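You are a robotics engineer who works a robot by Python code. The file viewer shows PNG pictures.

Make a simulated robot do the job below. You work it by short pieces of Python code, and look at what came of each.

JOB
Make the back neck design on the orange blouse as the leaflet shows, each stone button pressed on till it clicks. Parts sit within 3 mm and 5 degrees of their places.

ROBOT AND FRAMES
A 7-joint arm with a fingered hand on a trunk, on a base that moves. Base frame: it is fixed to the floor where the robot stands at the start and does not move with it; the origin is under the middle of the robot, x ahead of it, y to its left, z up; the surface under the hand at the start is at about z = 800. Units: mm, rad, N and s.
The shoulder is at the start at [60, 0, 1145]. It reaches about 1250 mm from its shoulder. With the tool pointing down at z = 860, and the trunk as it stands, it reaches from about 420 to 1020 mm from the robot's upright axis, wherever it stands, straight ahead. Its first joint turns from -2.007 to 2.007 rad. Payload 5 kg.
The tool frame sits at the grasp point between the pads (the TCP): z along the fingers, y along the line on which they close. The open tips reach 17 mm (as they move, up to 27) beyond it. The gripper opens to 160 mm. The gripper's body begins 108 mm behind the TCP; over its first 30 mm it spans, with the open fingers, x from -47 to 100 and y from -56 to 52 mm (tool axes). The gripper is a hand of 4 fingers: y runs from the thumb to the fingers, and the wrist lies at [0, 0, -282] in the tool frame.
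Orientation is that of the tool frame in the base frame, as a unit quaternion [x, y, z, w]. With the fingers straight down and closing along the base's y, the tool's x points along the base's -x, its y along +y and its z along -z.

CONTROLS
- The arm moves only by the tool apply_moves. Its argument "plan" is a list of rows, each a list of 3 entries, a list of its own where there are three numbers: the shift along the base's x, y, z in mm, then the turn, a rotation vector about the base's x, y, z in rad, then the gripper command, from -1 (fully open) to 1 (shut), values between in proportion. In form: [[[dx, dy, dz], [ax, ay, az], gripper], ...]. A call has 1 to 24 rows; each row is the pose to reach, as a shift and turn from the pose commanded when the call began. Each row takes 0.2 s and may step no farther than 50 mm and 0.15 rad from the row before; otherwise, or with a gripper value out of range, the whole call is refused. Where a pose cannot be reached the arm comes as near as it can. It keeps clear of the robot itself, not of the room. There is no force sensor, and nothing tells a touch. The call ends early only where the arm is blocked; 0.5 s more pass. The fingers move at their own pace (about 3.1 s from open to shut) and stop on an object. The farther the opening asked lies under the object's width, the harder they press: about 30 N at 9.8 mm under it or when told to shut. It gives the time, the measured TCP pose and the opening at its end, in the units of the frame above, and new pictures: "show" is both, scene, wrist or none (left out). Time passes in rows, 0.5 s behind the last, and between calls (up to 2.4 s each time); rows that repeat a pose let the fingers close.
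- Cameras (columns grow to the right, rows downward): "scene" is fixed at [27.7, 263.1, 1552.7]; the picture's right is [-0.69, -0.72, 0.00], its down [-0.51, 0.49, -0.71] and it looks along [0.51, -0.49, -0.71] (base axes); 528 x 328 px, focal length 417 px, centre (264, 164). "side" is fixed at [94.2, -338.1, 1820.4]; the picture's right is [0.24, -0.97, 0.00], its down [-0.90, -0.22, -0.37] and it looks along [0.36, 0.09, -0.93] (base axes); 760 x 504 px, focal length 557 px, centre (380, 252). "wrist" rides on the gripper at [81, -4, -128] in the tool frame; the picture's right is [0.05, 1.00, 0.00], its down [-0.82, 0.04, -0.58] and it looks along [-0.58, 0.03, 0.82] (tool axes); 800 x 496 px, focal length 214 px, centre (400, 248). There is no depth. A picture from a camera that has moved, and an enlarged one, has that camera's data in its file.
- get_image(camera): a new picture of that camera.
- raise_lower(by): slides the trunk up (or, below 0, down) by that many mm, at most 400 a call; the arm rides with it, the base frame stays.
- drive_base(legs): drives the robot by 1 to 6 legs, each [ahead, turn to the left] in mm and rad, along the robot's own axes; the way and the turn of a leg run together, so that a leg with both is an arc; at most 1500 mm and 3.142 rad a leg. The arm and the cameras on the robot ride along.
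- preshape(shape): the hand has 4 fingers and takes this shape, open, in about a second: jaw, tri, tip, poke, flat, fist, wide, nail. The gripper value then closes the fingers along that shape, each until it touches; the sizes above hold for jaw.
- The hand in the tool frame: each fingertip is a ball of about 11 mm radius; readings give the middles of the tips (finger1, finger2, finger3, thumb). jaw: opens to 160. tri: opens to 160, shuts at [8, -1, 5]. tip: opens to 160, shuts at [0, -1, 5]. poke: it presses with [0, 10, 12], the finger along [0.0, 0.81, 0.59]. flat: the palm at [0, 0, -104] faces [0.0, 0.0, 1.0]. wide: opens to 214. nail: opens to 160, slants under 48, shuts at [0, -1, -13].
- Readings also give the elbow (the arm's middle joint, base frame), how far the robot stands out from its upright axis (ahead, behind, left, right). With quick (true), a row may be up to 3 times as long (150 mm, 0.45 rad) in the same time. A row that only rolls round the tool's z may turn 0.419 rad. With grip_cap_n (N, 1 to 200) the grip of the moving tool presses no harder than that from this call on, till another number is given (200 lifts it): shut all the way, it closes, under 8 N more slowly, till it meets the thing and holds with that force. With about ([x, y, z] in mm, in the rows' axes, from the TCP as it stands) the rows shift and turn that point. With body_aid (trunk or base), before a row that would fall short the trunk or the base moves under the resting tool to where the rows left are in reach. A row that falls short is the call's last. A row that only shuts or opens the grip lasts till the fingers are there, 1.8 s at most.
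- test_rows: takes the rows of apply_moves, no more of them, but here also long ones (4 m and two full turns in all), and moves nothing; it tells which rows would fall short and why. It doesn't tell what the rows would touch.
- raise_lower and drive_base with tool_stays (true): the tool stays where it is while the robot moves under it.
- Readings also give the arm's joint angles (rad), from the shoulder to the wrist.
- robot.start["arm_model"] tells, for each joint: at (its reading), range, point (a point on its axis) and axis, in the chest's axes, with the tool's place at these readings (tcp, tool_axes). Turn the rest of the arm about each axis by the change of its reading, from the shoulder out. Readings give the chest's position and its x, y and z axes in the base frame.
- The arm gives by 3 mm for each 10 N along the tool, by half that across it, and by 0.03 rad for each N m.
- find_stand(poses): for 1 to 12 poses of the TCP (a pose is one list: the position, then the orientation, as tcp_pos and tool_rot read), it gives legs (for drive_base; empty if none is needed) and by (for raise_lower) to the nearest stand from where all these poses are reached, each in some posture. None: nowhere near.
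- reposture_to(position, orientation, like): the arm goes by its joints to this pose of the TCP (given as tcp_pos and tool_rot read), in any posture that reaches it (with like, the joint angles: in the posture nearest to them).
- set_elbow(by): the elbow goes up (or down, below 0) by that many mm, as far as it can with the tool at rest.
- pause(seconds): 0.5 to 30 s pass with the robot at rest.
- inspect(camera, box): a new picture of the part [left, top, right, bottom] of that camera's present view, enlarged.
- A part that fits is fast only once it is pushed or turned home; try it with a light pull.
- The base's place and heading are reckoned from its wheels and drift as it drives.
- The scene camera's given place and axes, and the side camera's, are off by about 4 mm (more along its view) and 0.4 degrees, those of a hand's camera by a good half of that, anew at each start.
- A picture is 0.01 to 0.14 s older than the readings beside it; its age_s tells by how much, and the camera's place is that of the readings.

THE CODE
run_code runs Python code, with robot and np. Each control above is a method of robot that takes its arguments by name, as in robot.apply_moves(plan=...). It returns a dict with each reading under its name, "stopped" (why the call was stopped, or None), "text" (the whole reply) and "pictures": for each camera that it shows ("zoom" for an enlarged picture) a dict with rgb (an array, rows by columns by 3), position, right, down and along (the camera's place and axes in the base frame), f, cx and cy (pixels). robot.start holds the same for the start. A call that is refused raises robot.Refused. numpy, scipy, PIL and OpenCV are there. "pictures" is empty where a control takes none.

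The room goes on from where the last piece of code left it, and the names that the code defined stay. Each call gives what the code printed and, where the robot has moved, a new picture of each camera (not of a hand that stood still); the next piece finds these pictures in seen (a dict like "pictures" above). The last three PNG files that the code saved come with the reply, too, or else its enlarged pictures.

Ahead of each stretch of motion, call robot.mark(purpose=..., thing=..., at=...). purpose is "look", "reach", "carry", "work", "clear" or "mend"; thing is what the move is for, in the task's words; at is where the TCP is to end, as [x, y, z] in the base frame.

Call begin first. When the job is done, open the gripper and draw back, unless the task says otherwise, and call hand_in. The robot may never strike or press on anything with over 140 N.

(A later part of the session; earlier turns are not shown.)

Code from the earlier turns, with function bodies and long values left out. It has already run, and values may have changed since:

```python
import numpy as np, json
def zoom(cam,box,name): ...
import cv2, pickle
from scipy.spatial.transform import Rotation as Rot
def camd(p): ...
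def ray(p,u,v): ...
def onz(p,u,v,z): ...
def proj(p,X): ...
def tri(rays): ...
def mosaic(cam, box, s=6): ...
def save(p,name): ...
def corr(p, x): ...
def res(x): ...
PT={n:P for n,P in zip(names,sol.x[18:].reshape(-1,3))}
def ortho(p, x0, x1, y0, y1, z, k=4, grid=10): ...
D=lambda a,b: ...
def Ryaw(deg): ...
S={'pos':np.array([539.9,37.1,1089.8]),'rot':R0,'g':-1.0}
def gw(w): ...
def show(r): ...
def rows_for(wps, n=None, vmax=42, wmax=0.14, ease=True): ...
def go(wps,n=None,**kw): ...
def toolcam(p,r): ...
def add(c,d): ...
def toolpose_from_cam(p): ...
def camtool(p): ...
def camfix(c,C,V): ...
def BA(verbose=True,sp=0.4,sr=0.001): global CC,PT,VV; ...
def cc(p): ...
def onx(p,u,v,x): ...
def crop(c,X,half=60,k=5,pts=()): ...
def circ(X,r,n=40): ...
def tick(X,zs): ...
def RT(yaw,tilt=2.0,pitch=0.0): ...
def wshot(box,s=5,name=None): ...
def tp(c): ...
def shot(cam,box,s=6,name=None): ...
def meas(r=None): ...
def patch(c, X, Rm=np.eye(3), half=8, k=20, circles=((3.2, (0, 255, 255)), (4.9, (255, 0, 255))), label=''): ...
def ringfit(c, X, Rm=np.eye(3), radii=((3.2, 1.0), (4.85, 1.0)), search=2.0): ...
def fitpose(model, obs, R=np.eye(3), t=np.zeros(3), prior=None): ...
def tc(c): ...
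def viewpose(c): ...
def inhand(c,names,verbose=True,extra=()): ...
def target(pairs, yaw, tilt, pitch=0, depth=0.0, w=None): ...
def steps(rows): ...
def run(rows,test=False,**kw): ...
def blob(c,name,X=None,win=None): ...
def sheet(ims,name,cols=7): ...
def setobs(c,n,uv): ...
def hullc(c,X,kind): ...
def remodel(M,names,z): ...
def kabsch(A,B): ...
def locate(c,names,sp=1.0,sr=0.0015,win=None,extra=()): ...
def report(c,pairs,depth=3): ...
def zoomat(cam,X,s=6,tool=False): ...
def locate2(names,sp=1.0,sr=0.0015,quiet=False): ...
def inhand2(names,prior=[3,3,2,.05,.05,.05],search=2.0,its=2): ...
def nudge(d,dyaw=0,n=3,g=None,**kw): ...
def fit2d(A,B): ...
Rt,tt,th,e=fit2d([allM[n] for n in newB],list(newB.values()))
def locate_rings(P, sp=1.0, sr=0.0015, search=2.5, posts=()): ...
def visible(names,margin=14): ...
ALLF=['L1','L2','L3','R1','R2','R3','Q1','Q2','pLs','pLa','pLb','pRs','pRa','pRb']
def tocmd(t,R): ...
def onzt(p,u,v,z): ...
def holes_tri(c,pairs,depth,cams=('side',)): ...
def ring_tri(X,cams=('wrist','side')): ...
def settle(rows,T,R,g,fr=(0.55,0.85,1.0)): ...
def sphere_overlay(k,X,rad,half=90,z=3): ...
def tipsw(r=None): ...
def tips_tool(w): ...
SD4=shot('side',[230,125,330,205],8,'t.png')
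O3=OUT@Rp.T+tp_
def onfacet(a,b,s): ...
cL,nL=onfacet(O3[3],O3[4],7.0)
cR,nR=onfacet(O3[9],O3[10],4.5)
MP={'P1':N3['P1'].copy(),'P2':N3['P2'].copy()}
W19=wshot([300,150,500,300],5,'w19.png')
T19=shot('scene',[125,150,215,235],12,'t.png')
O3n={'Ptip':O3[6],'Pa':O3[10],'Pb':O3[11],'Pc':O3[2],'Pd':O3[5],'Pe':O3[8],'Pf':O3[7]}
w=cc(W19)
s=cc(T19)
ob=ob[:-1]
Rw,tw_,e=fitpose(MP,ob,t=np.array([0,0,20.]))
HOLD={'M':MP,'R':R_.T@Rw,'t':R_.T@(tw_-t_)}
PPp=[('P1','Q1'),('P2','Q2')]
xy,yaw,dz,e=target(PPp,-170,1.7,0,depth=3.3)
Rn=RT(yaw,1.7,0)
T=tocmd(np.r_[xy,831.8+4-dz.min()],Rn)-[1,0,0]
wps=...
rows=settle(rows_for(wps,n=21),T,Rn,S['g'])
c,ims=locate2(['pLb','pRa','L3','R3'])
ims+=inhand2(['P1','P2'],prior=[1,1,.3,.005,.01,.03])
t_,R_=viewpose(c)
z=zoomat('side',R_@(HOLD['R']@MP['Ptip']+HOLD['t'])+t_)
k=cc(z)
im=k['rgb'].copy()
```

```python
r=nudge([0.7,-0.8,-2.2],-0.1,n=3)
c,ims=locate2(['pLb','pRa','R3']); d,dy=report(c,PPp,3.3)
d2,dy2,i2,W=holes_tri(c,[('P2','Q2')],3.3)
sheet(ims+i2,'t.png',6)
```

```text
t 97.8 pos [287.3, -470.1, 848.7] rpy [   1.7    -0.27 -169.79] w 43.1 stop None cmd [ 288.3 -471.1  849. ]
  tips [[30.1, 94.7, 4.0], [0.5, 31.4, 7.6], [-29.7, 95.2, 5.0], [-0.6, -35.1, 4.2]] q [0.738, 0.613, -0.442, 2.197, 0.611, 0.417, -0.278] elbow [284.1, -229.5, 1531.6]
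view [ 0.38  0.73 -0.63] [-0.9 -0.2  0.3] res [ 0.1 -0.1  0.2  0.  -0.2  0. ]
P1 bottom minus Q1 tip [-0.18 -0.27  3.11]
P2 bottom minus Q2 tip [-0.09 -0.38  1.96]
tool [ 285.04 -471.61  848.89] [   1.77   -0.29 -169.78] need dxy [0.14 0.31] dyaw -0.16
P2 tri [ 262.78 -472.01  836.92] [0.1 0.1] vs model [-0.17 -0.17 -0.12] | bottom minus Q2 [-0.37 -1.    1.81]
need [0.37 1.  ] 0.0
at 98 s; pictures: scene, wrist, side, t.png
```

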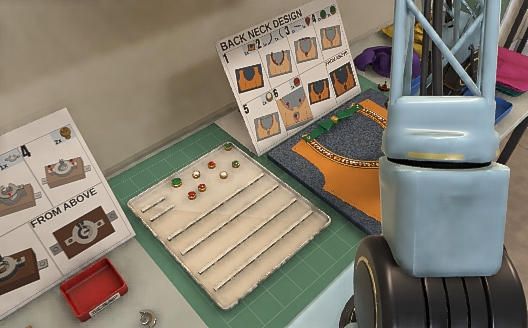

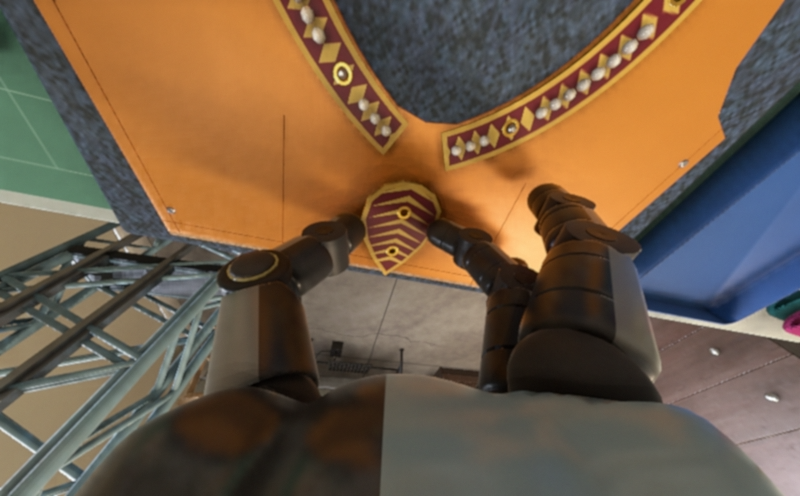

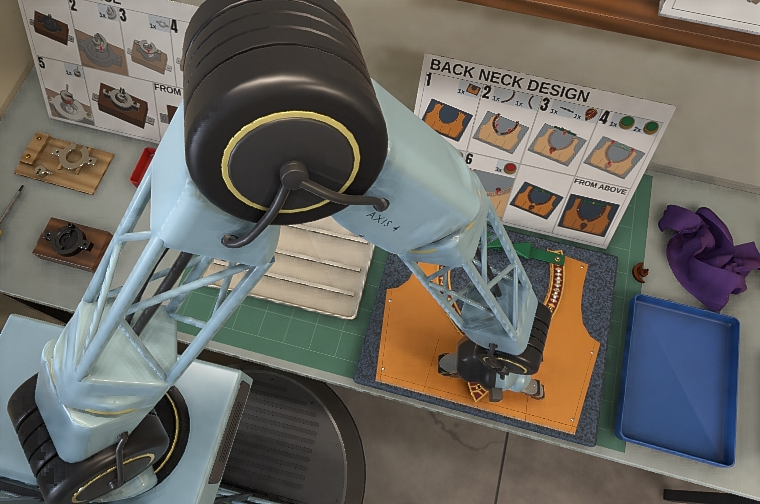

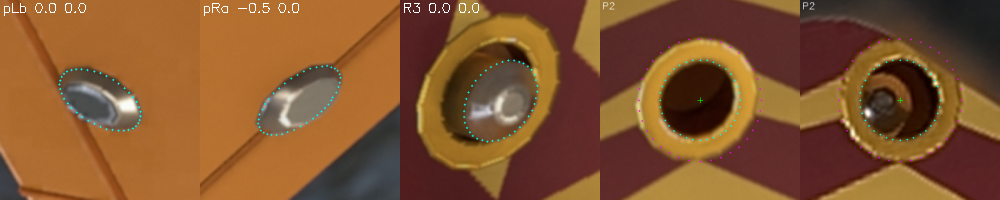

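```python
p=S['pos'].copy()
r=run([(p+[0.2,0.6,-dz],S['rot'],S['g']) for dz in (0.6,1.8,3.2,4.6,6,7.2)])
ims=inhand2(['P1','P2'],prior=[1,1,1,.02,.02,.03]);sheet(ims,'t.png')
W20=wshot([320,150,480,290],6,'w20.png');print(tp(W20))
```

```text
t 99.3 pos [287.2, -468.7, 842.5] rpy [ 1.7100e+00 -1.5000e-01 -1.6968e+02] w 43.2 stop None cmd [ 288.5 -470.5  841.8]
  tips [[30.1, 94.7, 4.0], [0.5, 31.4, 7.6], [-29.7, 95.2, 5.0], [0.6, -34.5, 4.2]] q [0.749, 0.623, -0.428, 2.197, 0.62, 0.408, -0.284] elbow [283.6, -234.4, 1526.8]
holes in tool {'P1': [13.58, 3.36, 10.75], 'P2': [-21.63, -3.94, 11.53]} change [ 0.09 -0.44 -0.04] res [-0.  0.  0. -0.]
(array([ 285.49, -471.79,  842.09]), array([   1.63,   -0.21, -169.82]))
at 99 s; pictures: scene, wrist, side, t.png, w20.png
```

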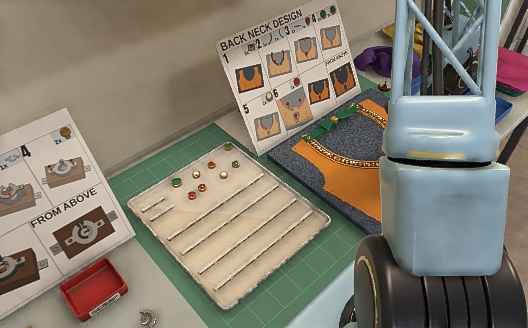

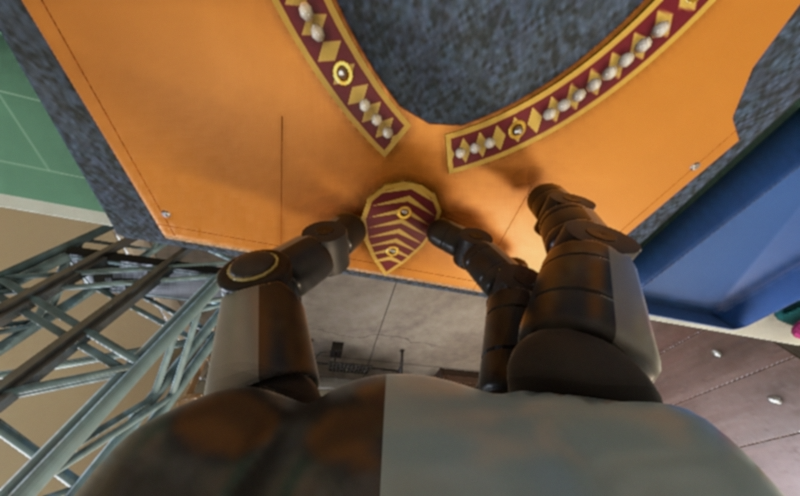

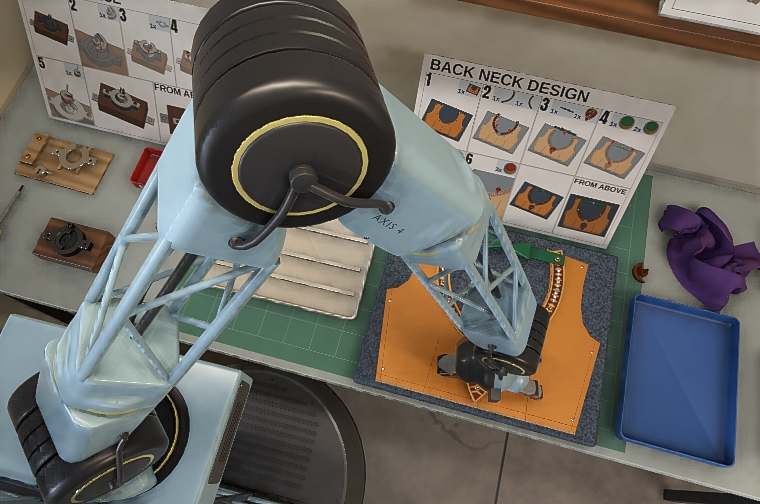

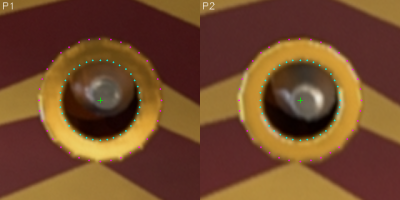

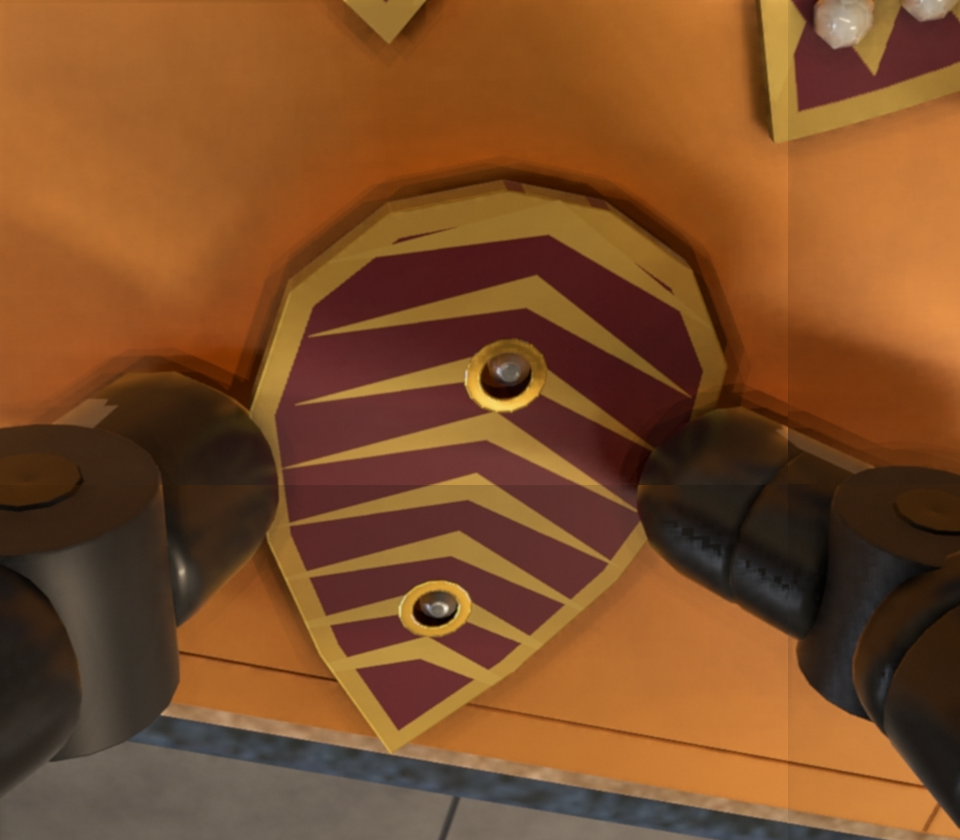

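```python
robot.mark(purpose='clear',thing='pendant',at=[295,-465,890])
r=run([(S['pos'],S['rot'],gw(68))])
p=S['pos'].copy()
r=run([(p+d_,S['rot'],gw(68)) for d_ in ((0,0,4),(0,0,13),(2,2,30),(8,6,48))])
c,ims=locate2(['pLb','pRa','R3'])
W21=wshot([300,100,500,290],5,'w21.png')
k=cc(W21)
for n in('Q1','Q2'): print(n,(ringfit(k,np.r_[PT[n][:2],826.9])[1]-PT[n]).round(2))
SC5=shot('scene',[155,135,250,210],12,'sc5.png')
```

```text
t 101.0 pos [286.3, -469.5, 841.6] rpy [ 1.6000e+00 -1.4000e-01 -1.6968e+02] w 74.5 stop None cmd [ 288.5 -470.5  841.8]
  tips [[30.1, 123.4, -13.9], [-0.2, 44.0, 7.5], [-30.6, 121.2, -12.3], [0.3, -54.0, 4.3]] q [0.75, 0.623, -0.428, 2.197, 0.62, 0.408, -0.286] elbow [284.3, -232.8, 1523.9]
t 102.6 pos [294.0, -463.1, 890.7] rpy [ 1.7100e+00 -1.5000e-01 -1.6979e+02] w 67.7 stop None cmd [ 296.5 -464.5  889.8]
  tips [[30.9, 124.6, -15.2], [-0.2, 44.0, 7.5], [-30.1, 122.4, -12.0], [-0.2, -47.3, 4.2]] q [0.654, 0.539, -0.517, 2.206, 0.543, 0.487, -0.199] elbow [276.2, -190.4, 1552.7]
view [-0.8   1.02 -0.89] [-3.1 -0.5 -0.5] res [ 0.2 -0.6  0.5 -0.  -0.8  0.5]
Q1 [-0.3  -0.05 -4.88]
Q2 [-0.25 -0.35 -4.91]
at 103 s; pictures: scene, wrist, side, w21.png, sc5.png
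```

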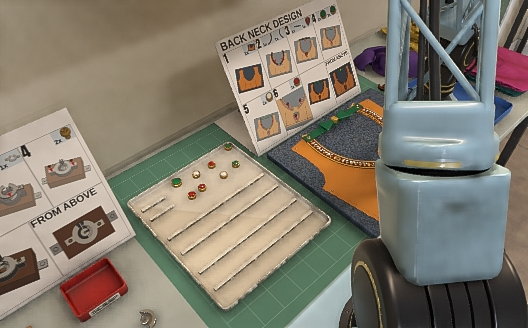

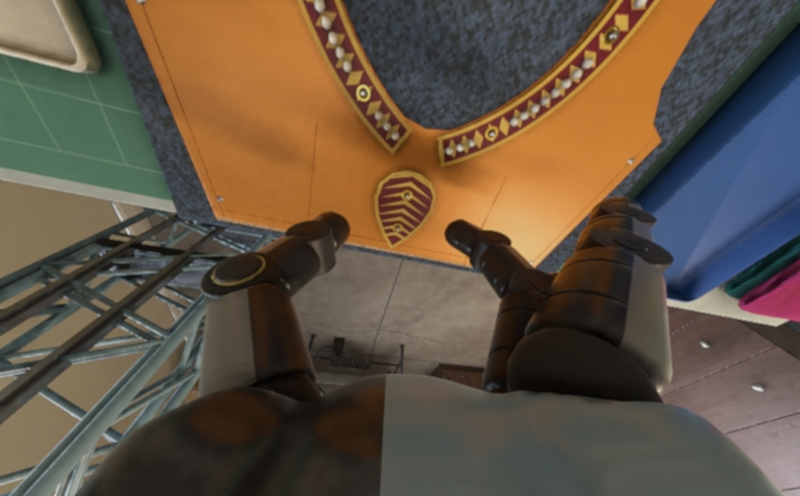

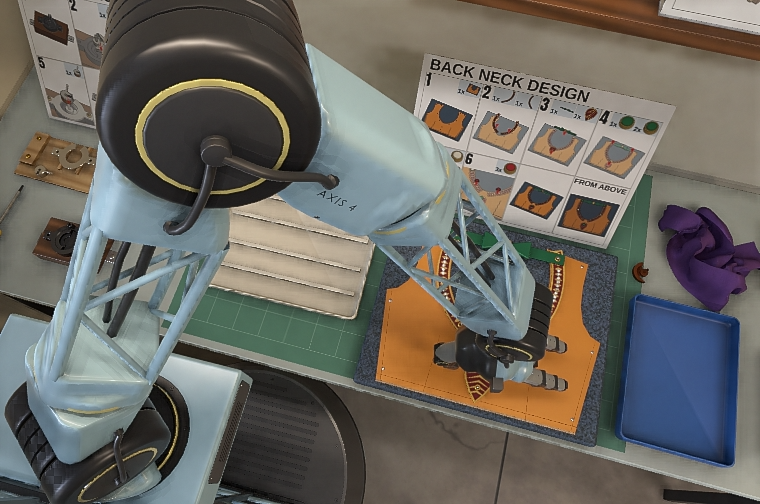

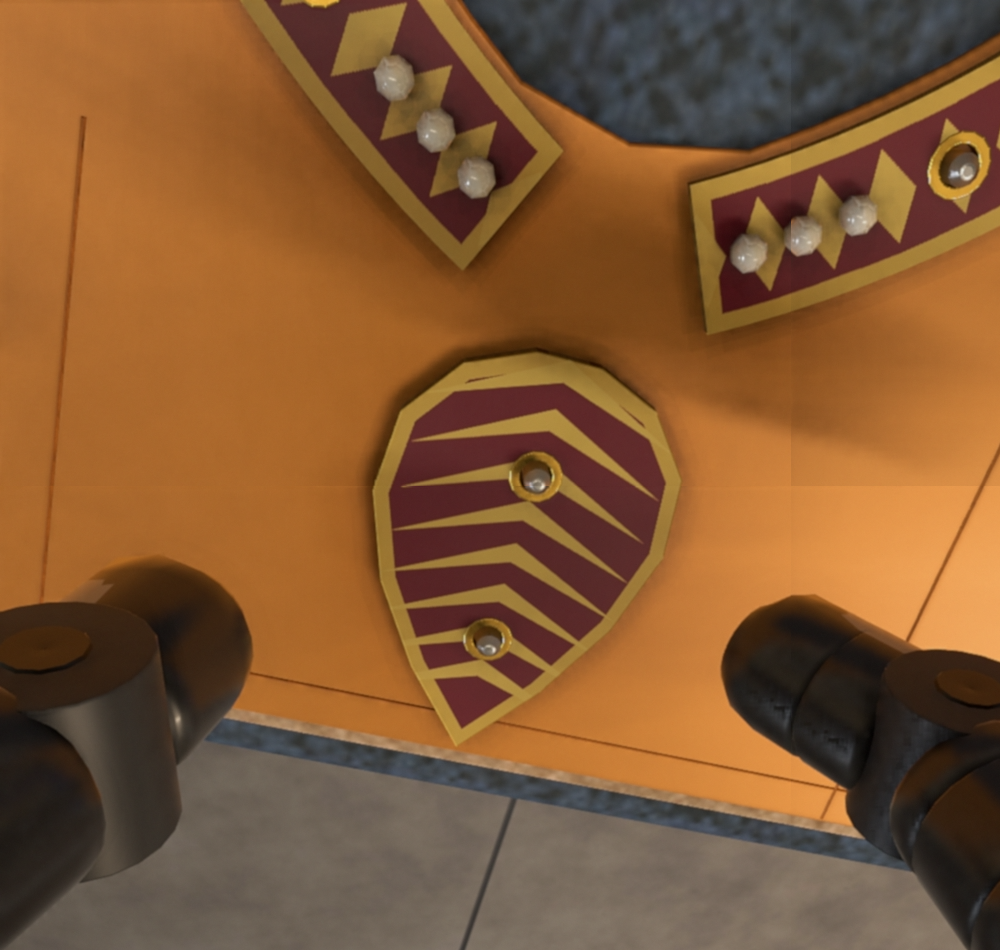

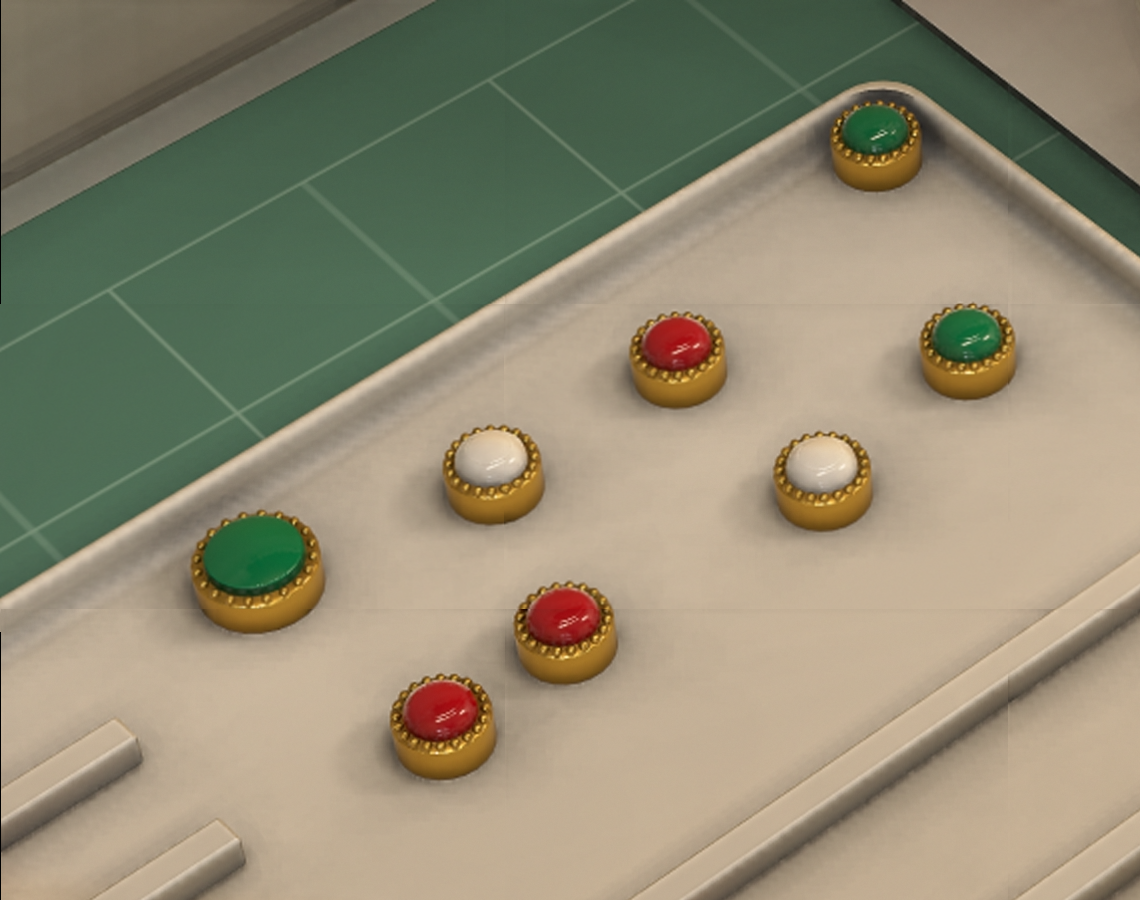

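```python
FLOOR=804.75
def bgeom(big): return dict(R=12.5 if big else 9.6,H=7.8)
def bcontours(k,X,Rm=np.eye(3),big=False,g=None):
    # visible outlines of a button with its bottom centre at X: near half of the bottom circle, both side lines
    g=g or bgeom(big);R,H=g['R'],g['H']
    d=Rm.T@(k['position']-X);a0=np.arctan2(d[1],d[0]);al=np.arccos(min(1,R/np.hypot(d[0],d[1])))
    an=a0+np.linspace(-al,al,41)
    P=np.stack([R*np.cos(an),R*np.sin(an),0*an],1)
    return P@Rm.T+X
def goldness(rgb):
    f=rgb.astype(np.float32)+4
    return np.clip(1-f[...,2]/(0.5*(f[...,0]+f[...,1])),0,1)*(f[...,0]>f[...,1]*1.02)
def bmask(k,X,Rm,big,shape,off,Z=1):
    g=bgeom(big);pts=np.vstack([circ([0,0,0],g['R']),circ([0,0,g['H']],g['R']),circ([0,0,g['H']+1.0],g['R']-0.8)])@Rm.T+X
    h=cv2.convexHull(proj(k,pts).astype(np.float32))[:,0,:]
    m=np.zeros(shape,np.uint8);cv2.fillConvexPoly(m,np.round(((h-off)*Z-.5)*16).astype(np.int32),255,cv2.LINE_AA,4);return m/255.,h
def bfloor(k,X,big=False,search=3):
    # resting button on the pale tray: match the silhouette against colour saturation
    from scipy.optimize import minimize
    X=np.array([X[0],X[1],FLOOR]);u,v=proj(k,X+[0,0,4]);rad=int(k['f']*22/((X-k['position'])@k['along']))
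    pad=cv2.copyMakeBorder(k['rgb'],400,400,400,400,cv2.BORDER_REPLICATE);u0,v0=int(u)-rad,int(v)-rad
    sub=pad[v0+400:v0+400+2*rad,u0+400:u0+400+2*rad].astype(np.float32)+3
    sat=1-sub.min(2)/sub.max(2);m=np.clip((sat-0.38)/0.2,0,1)
    cs,_=cv2.findContours((m>.5).astype(np.uint8),cv2.RETR_EXTERNAL,cv2.CHAIN_APPROX_NONE)
    cs=sorted(cs,key=lambda q:-cv2.contourArea(cv2.convexHull(q))*(cv2.pointPolygonTest(cv2.convexHull(q),(rad,rad),False)>0))
    f=np.zeros(m.shape,np.uint8);cv2.fillConvexPoly(f,cv2.convexHull(cs[0]),1);m=np.maximum(m*cv2.dilate(f,np.ones((5,5))),cv2.erode(f,np.ones((5,5))))
    def cost(d): return np.abs(bmask(k,X+[d[0],d[1],0],np.eye(3),big,m.shape,[u0,v0])[0]-m).sum()
    s=minimize(cost,[0,0],method='Nelder-Mead',options=dict(initial_simplex=[[0,0],[1.5,0],[0,1.5]],xatol=.02,fatol=.5))
    X=X+[s.x[0],s.x[1],0];return X,bview(k,X,np.eye(3),big)
def bview(k,X,Rm,big,size=300,label=''):
    g=bgeom(big);rad=int(k['f']*(g['R']+7)/((X-k['position'])@k['along']));z=max(1,int(np.ceil(size/2/rad)))
    im=crop(k,X+Rm[:,2]*4,rad,z,[(bcontours(k,X,Rm,big),(0,255,255)),(circ([0,0,g['H']],g['R'])@Rm.T+X,(255,0,255)),(X+Rm[:,2]*10.8,(0,0,255))])
    im=cv2.resize(im,(size,size),interpolation=cv2.INTER_AREA);cv2.putText(im,label,(2,12),0,.45,(255,255,255),1);return im
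BN=['G','g1','g2','w1','w2','r1','r2','r3'];BP={};ims=[]
for n in BN:
    X0=Rt@PT[n]+tt+[0,0.7,0]
    BP[n],im=bfloor(cc(SC5),X0,n=='G');ims.append(im);print(n,BP[n].round(2),(BP[n]-X0).round(1)[:2])
for n in('G','r1','r2'):
    X,im=bfloor(cc(SD4),BP[n],n=='G');ims.append(im);print(n,'side',(X-BP[n]).round(2))
X,im=bfloor(cc(W19),BP['G'],True);ims.append(im);print('wrist',(X-BP['G']).round(2))
sheet(ims,'t.png',6)
```

```text
G [667.08 -45.84 804.75] [-0.9  0.6]
g1 [ 615.26 -189.99  804.75] [0.4 0.3]
g2 [ 677.28 -217.08  804.75] [0.5 0.5]
w1 [655.73 -96.39 804.75] [0.1 0.5]
w2 [ 607.49 -144.11  804.75] [0.  0.3]
r1 [608.14 -48.23 804.75] [-0.1  0.4]
r2 [611.02 -80.53 804.75] [-0.8  3.8]
r3 [ 655.52 -144.53  804.75] [0.2 0.4]
G side [ 0.39 -0.17  0.  ]
r1 side [0.34 0.01 0.  ]
r2 side [ 0.99 -3.45  0.  ]
wrist [-0.38  0.05  0.  ]
at 103 s; pictures: t.png
```

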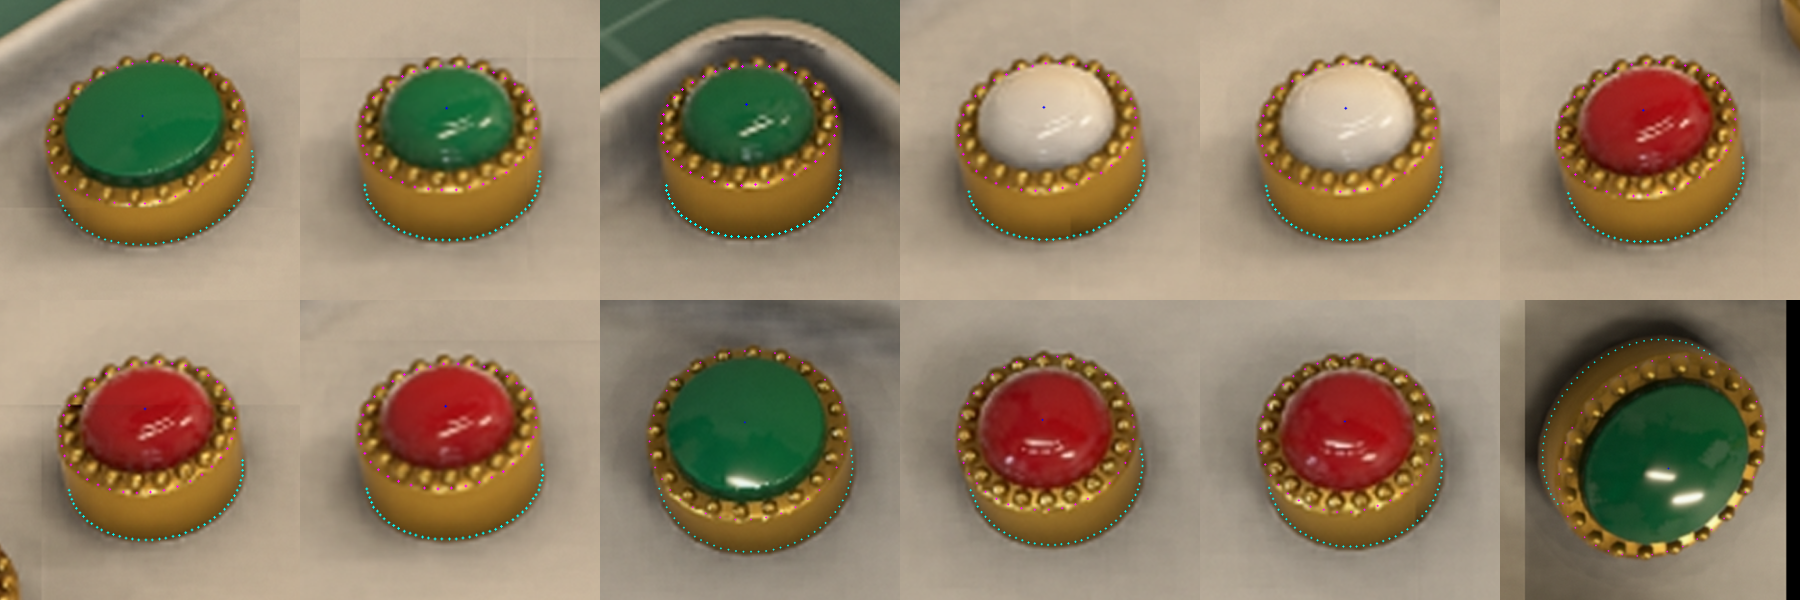

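```python
def line(a,b,step=2):
    a=np.array(a,float);b=np.array(b,float);n=int(np.linalg.norm(b-a)/step)+2;return a+(b-a)*np.linspace(0,1,n)[:,None]
def tray_obst(skip):
    O=[]
    zr=815.5
    for w in(0,3):
        for z in(zr,zr-4):
            O+=[line((690+w,75+w,z),(687.5+w,-227.5-w,z)),line((687.5+w,-227.5-w,z),(336-w,-224-w,z)),line((690+w,74+w,z),(338-w,78+w,z))]
    for x in(608,615,642.5,649.5): O.append(line((x,-2,812.4),(x,62.5,812.4)))
    for x in(538,545,486,493): O.append(line((x+0.5,-217,812.4),(x+3,63,812.4)))
    for n,P in BP.items():
        if n in skip: continue
        R=bgeom(n=='G')['R'];O+=[circ([P[0],P[1],813.2],R),circ([P[0],P[1],809],R),circ([P[0],P[1],815.3],R-4.5),[[P[0],P[1],816]]]
    # leaflets, board
    for t in np.linspace(0,1,70):
        O.append(line((599+147*t,-253-5*t,805+265*t),(590+147*t,-675,805+265*t),8));O.append(line((607+152*t,104.7-3.5*t,803+260*t),(612+152*t,400,803+260*t),8))
    for x in np.arange(230,578,4): O.append(line((x,-262,822),(x,-400,822),6))
    return np.vstack(O)
from scipy.spatial import cKDTree
def hand_spheres(w,spare=(124,114)):
    Sx=[]
    def seg(a,b,ra,rb,tag,n=6):
        for s in np.linspace(0,1,n): Sx.append((np.array(a,float)*(1-s)+np.array(b,float)*s,ra*(1-s)+rb*s,tag))
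    seg((1.5,-(w/2+13),-15),(1.5,-(w/2+37),-22),12.5,14.5,'thumb');seg((1.5,-(w/2+37),-22),(1.5,-72,-55),14.5,17,'thumb');seg((1.5,-72,-55),(1.5,-45,-115),17,20,'thumb')
    seg((1.5,w/2+10.5,-13.5),(1.5,w/2+32,-25.5),11,12.5,'finger');seg((1.5,w/2+32,-25.5),(1.5,60,-62),12.5,13,'finger')
    for x in(-28.5,31.5):
        for y in np.linspace(spare[0],spare[1],3):
            z=np.interp(y,[96,108,116,125],[3.2,-4,-9.2,-16.5]);seg((x,y,z),(x,48,-115),11.3,13,'spare',12)
    for x in(-28,28):
        for y in(-36,32): seg((x,y,-125),(x,y,-160),21,21,'palm',2)
    Sx.append((np.array([85,-4,-132.]),20,'cam'))
    return np.array([s[0] for s in Sx]),np.array([s[1] for s in Sx]),np.array([s[2] for s in Sx])
PINCH=np.array([1.5,-1.5,-6.5])   # where the top edge of a button's cup sits in the nail pinch
def clear(tree,X,yaw,tilt,w,spare=(124,114),pitch=0):
    C,r_,tag=hand_spheres(w,spare);R=RT(yaw,tilt,pitch);t=X-R.apply(PINCH)
    d=tree.query(R.apply(C)+t)[0]-r_
    return {k:round(float(d[tag==k].min()),1) for k in('thumb','finger','spare','palm','cam')}
def scan(n,skip,tilt=4,w=None,X=None,thr=1.5):
    tree=cKDTree(tray_obst(skip+[n]));X=np.r_[(BP[n] if X is None else X)[:2],812.6];w=w or(27 if n=='G' else 22)
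    ok=[(y,min(clear(tree,X,y,tilt,w).values())) for y in range(0,360,5)]
    print(n,[(y,c) for y,c in ok if c>thr])
scan('G',[]);scan('g1',['G']);scan('g2',['G','g1'],X=np.array([640,-190]));scan('w1',['G','g1','g2']);scan('w2',['G','g1','g2']);
scan('r1',['G','g1','g2','w1','w2']);scan('r2',['G','g1','g2','w1','w2']);scan('r3',['G','g1','g2','w1','w2'])
```

```text
G [(185, 2.7)]
g1 [(250, 4.8), (255, 9.4), (260, 10.6), (265, 10.2), (270, 10.1), (275, 10.3), (280, 10.7), (285, 11.3), (290, 7.7), (295, 4.3)]
g2 [(240, 3.1), (245, 7.1), (250, 7.7), (255, 7.1), (260, 6.8), (265, 6.6), (270, 6.5), (275, 6.6), (280, 6.8), (285, 7.2), (290, 7.8), (295, 4.5)]
w1 [(155, 1.6), (160, 1.9), (165, 1.6), (170, 1.8), (175, 2.4), (190, 1.7), (195, 1.6), (200, 2.1), (220, 1.6), (305, 2.0), (310, 1.7), (320, 1.8)]
w2 [(0, 11.7), (5, 9.8), (10, 3.2), (30, 7.4), (35, 9.9), (40, 2.1), (220, 4.0), (225, 6.4), (250, 4.9), (255, 5.3), (260, 4.5), (265, 4.0), (270, 3.9), (275, 4.0), (280, 4.6), (285, 5.5), (290, 3.9), (310, 2.6), (315, 8.3), (320, 3.0), (340, 4.1), (345, 4.8), (350, 6.4), (355, 10.6)]
r1 [(140, 1.8), (145, 1.6), (230, 1.6), (250, 4.7), (255, 5.1), (260, 4.5), (265, 4.1), (270, 4.0), (275, 4.1), (280, 4.6), (285, 5.3), (290, 3.8), (310, 2.7), (315, 4.2), (320, 2.3)]
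r2 [(140, 2.3), (245, 2.0), (250, 7.7), (255, 7.6), (260, 6.9), (265, 6.5), (270, 6.4), (275, 6.6), (280, 7.1), (285, 7.8), (290, 6.6), (315, 6.3), (320, 4.5)]
r3 [(20, 2.6), (160, 3.2), (190, 2.7), (195, 7.9), (200, 12.2), (205, 10.3), (210, 8.5), (215, 6.7), (220, 5.2), (225, 3.9), (230, 2.7), (235, 1.7), (305, 1.9), (310, 2.9), (315, 4.1), (320, 4.6), (335, 2.5), (340, 12.1), (345, 11.9), (350, 3.3)]
at 103 s; pictures: none, as the robot has not moved
```

```python
def grasp_pose(n,yaw,tilt,pitch=0):
    R=RT(yaw,tilt,pitch);return np.r_[BP[n][:2],FLOOR+7.8]-R.apply(PINCH),R
def tocmd(t,R):
    # command minus camera-fitted pose: grows toward the blouse
    s=np.clip((-t[1]-100)/300,0,1)
    return np.array(t)+[0.4+1.5*s,0.5,0.3]+R.apply([1.4,-0.2,0])
def see_button(n,quiet=False):
    z=zoomat('wrist',BP[n]+[0,0,4]);X,im=bfloor(cc(z),BP[n],n=='G');t,R=viewpose(z)
    Xt=R.T@(X+[0,0,7.8]-t);print('button cup edge centre in tool',Xt.round(2),'tool',t.round(2),'cmd',S['pos'].round(2),'seen-known',(X-BP[n]).round(2))
    return z,X,Xt,im
def travel(wps,T,R,g,n=None,tail=8):
    rows=settle(rows_for(wps+[(T+[0,0,tail],R,g)],n=n),T,R,g);st=steps(rows);print('rows',len(rows),st)
    assert st[0]<49.5 and st[1]<0.149
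    if run(rows[:24],test=True): return run(rows)
tG,RG=grasp_pose('G',185,4);T=tocmd(tG,RG);print(T)
robot.mark(purpose='reach',thing='large green stone button',at=T.round(1).tolist())
r=robot.preshape(shape='nail');S['g']=-1.0
g=gw(28)
r=travel([([430,-320,895],RT(188,2.5),g),([620,-95,868],RT(185.5,3.8),g)],T+[0,0,15],RG,g,n=19)
z,X,Xt,im=see_button('G');save(im,'t.png')
W22=wshot([300,150,500,300],5,'w22.png')
```

```text
[667.53444998 -47.09390605 806.45651709]
rows 22 (np.float64(33.59487328278855), 0.006215904807238735)
every row is in reach
fingertips at the last pose, as now bent (base frame): [[707.0, -167.0, 845.0], [675.0, -135.0, 822.0], [647.0, -169.0, 842.0], [659.0, 44.0, 810.0]]
t 108.3 pos [665.3, -47.3, 822.0] rpy [   4.01   -0.28 -175.19] w 27.8 stop None cmd [667.5 -47.1 821.5]
  tips [[30.9, 124.6, -15.2], [-0.6, 24.2, -11.4], [-29.8, 125.2, -15.1], [0.4, -27.2, -14.3]] q [-0.401, 0.806, -0.569, 1.96, 0.658, 0.555, 0.892] elbow [425.5, 127.5, 1464.5]
button cup edge centre in tool [ 2.93 -2.78  7.56] tool [664.13 -47.94 820.3 ] cmd [667.53 -47.09 821.46] seen-known [-0.23  0.38  0.  ]
at 108 s; pictures: scene, wrist, side, t.png, w22.png
```

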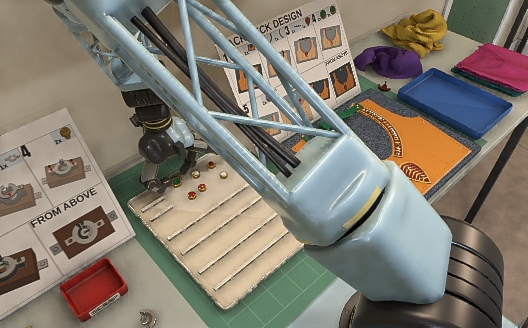

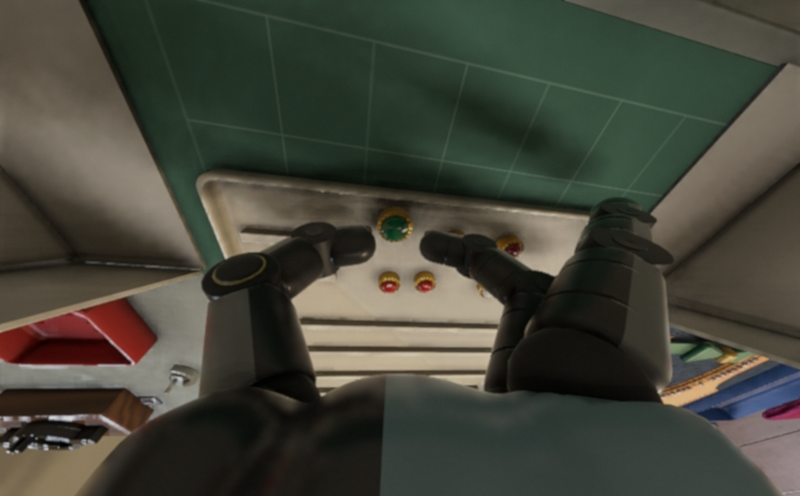

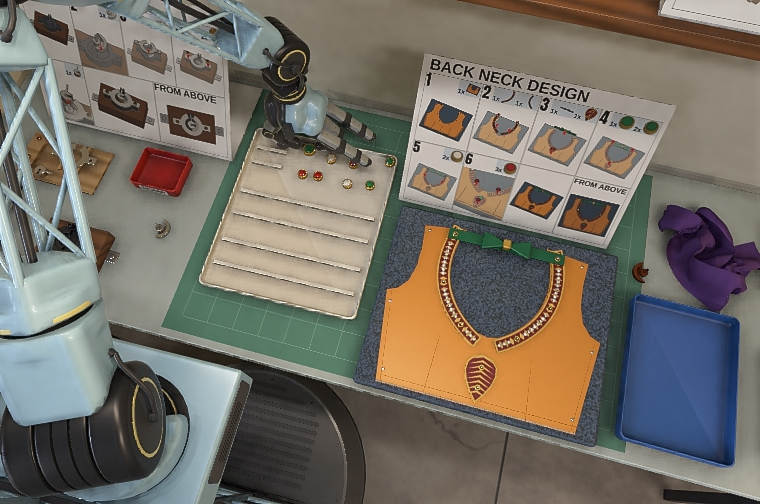

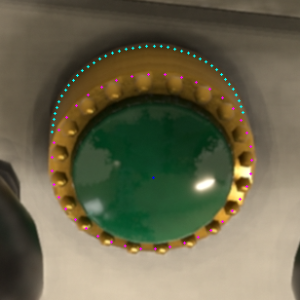

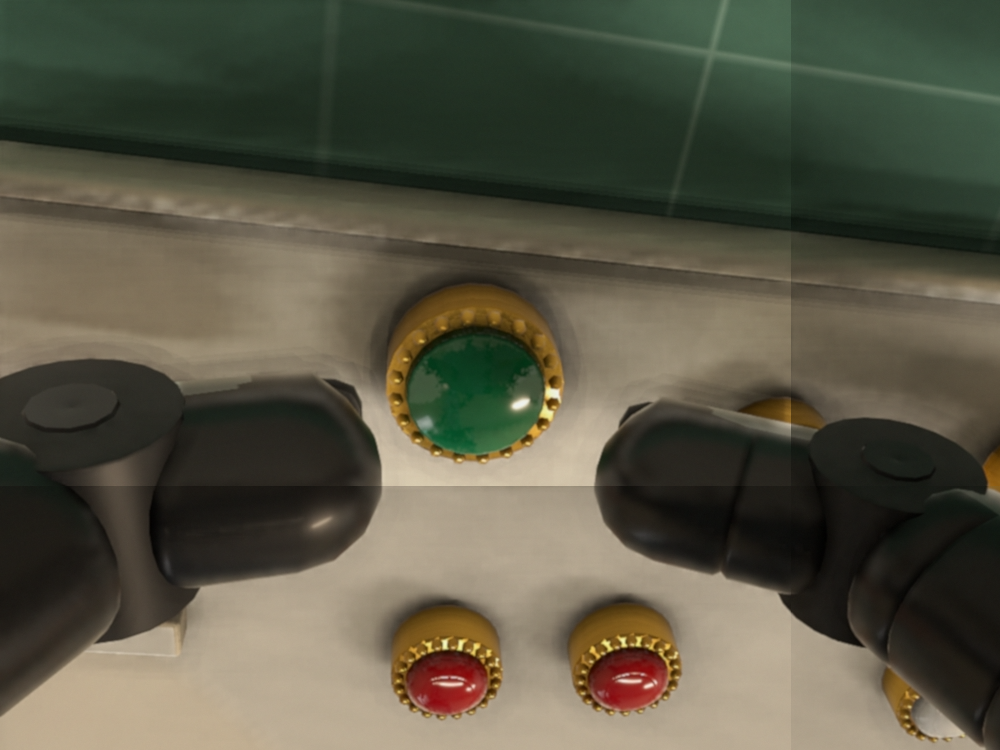

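```python
def descend(T,R,g,fr=(0.2,0.5,0.78,0.94,1.0)):
    p=S['pos'].copy();return run([(p+(T-p)*a,R,g) for a in fr])
r=descend(T+[0.2,0,0],RG,g)
z,X,Xt,im=see_button('G');ims=[im]
if abs(Xt[0]-1.5)<1.5 and -7.8<Xt[2]<-5.3:
    r=run([(S['pos'],S['rot'],1.0)]*2,grip_cap_n=4)
W22=wshot([330,190,470,290],6,'w22.png')
```

```text
t 109.8 pos [666.8, -46.8, 806.1] rpy [ 4.0100e+00 -1.7000e-01 -1.7519e+02] w 27.8 stop None cmd [667.7 -47.1 806.5]
  tips [[30.9, 124.6, -15.2], [-0.6, 24.2, -11.4], [-29.8, 125.2, -15.1], [0.4, -27.2, -14.3]] q [-0.387, 0.826, -0.548, 1.957, 0.672, 0.534, 0.881] elbow [428.2, 125.2, 1458.3]
button cup edge centre in tool [ 2.19 -1.78 -5.93] tool [665.04 -49.46 806.77] cmd [667.73 -47.09 806.46] seen-known [-0.03 -1.25  0.  ]
t 111.1 pos [665.2, -45.9, 807.1] rpy [ 4.0100e+00 -1.7000e-01 -1.7519e+02] w 19.3 stop None cmd [667.7 -47.1 806.5]
  tips [[30.4, 112.4, -4.8], [0.0, 19.0, -11.7], [-30.0, 111.9, -4.8], [0.4, -23.2, -13.8]] q [-0.387, 0.826, -0.548, 1.958, 0.672, 0.536, 0.881] elbow [431.7, 128.3, 1456.5]
at 111 s; pictures: scene, wrist, side, w22.png
```

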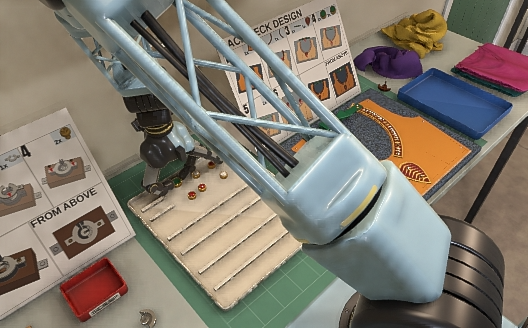

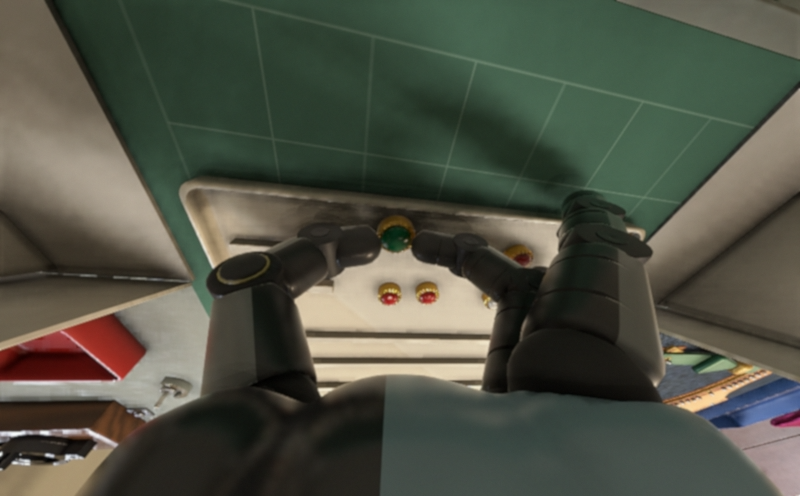

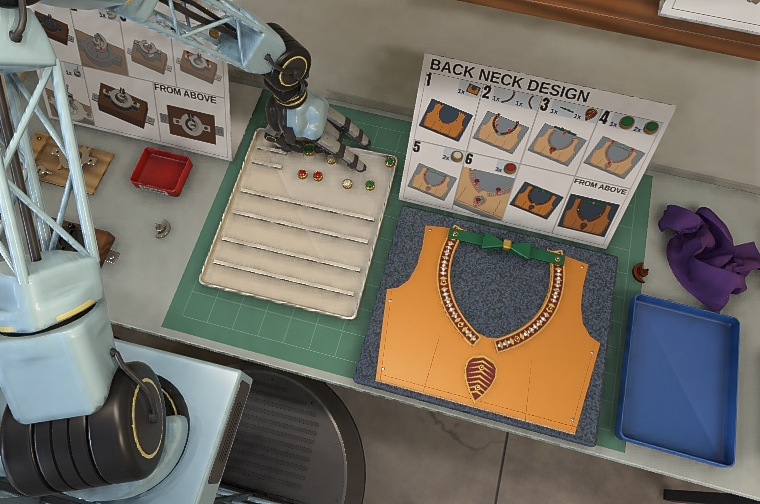

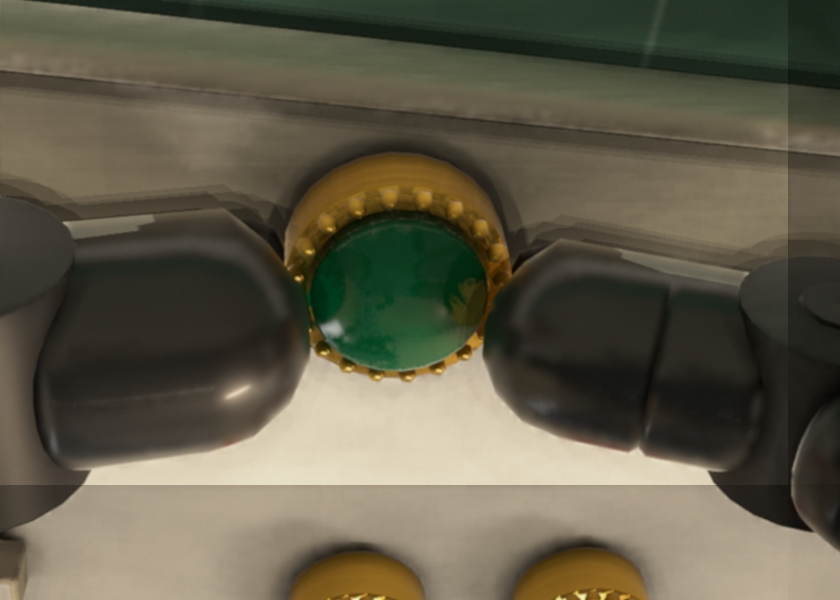

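```python
robot.mark(purpose='carry',thing='large green stone button',at=[297,-473,832])
XtG=Xt.copy()
p=S['pos'].copy()
r=run([(p+[dx,0,dz],S['rot'],S['g']) for dx,dz in ((0,3),(0,9),(0,17),(-3,27),(-9,38))])
W23=wshot([330,190,460,272],6,'w23.png')
t_,R_=viewpose(W23);Xw=R_@XtG+t_
T23=zoomat('scene',Xw);S23=zoomat('side',Xw)
Rb=np.eye(3);Xb=Xw-[0,0,7.8]
sheet([bview(cc(q),Xb,Rb,True,500) for q in(W23,T23,S23)],'t.png')
```

```text
t 112.6 pos [658.0, -48.4, 845.4] rpy [ 4.0100e+00 -1.7000e-01 -1.7519e+02] w 18.7 stop None cmd [658.7 -47.1 844.5]
  tips [[30.2, 105.3, -1.6], [0.5, 18.4, -12.5], [-29.7, 104.7, -0.8], [0.4, -23.2, -13.8]] q [-0.424, 0.757, -0.597, 1.986, 0.628, 0.576, 0.904] elbow [408.8, 130.6, 1484.0]
at 113 s; pictures: scene, wrist, side, w23.png, t.png
```

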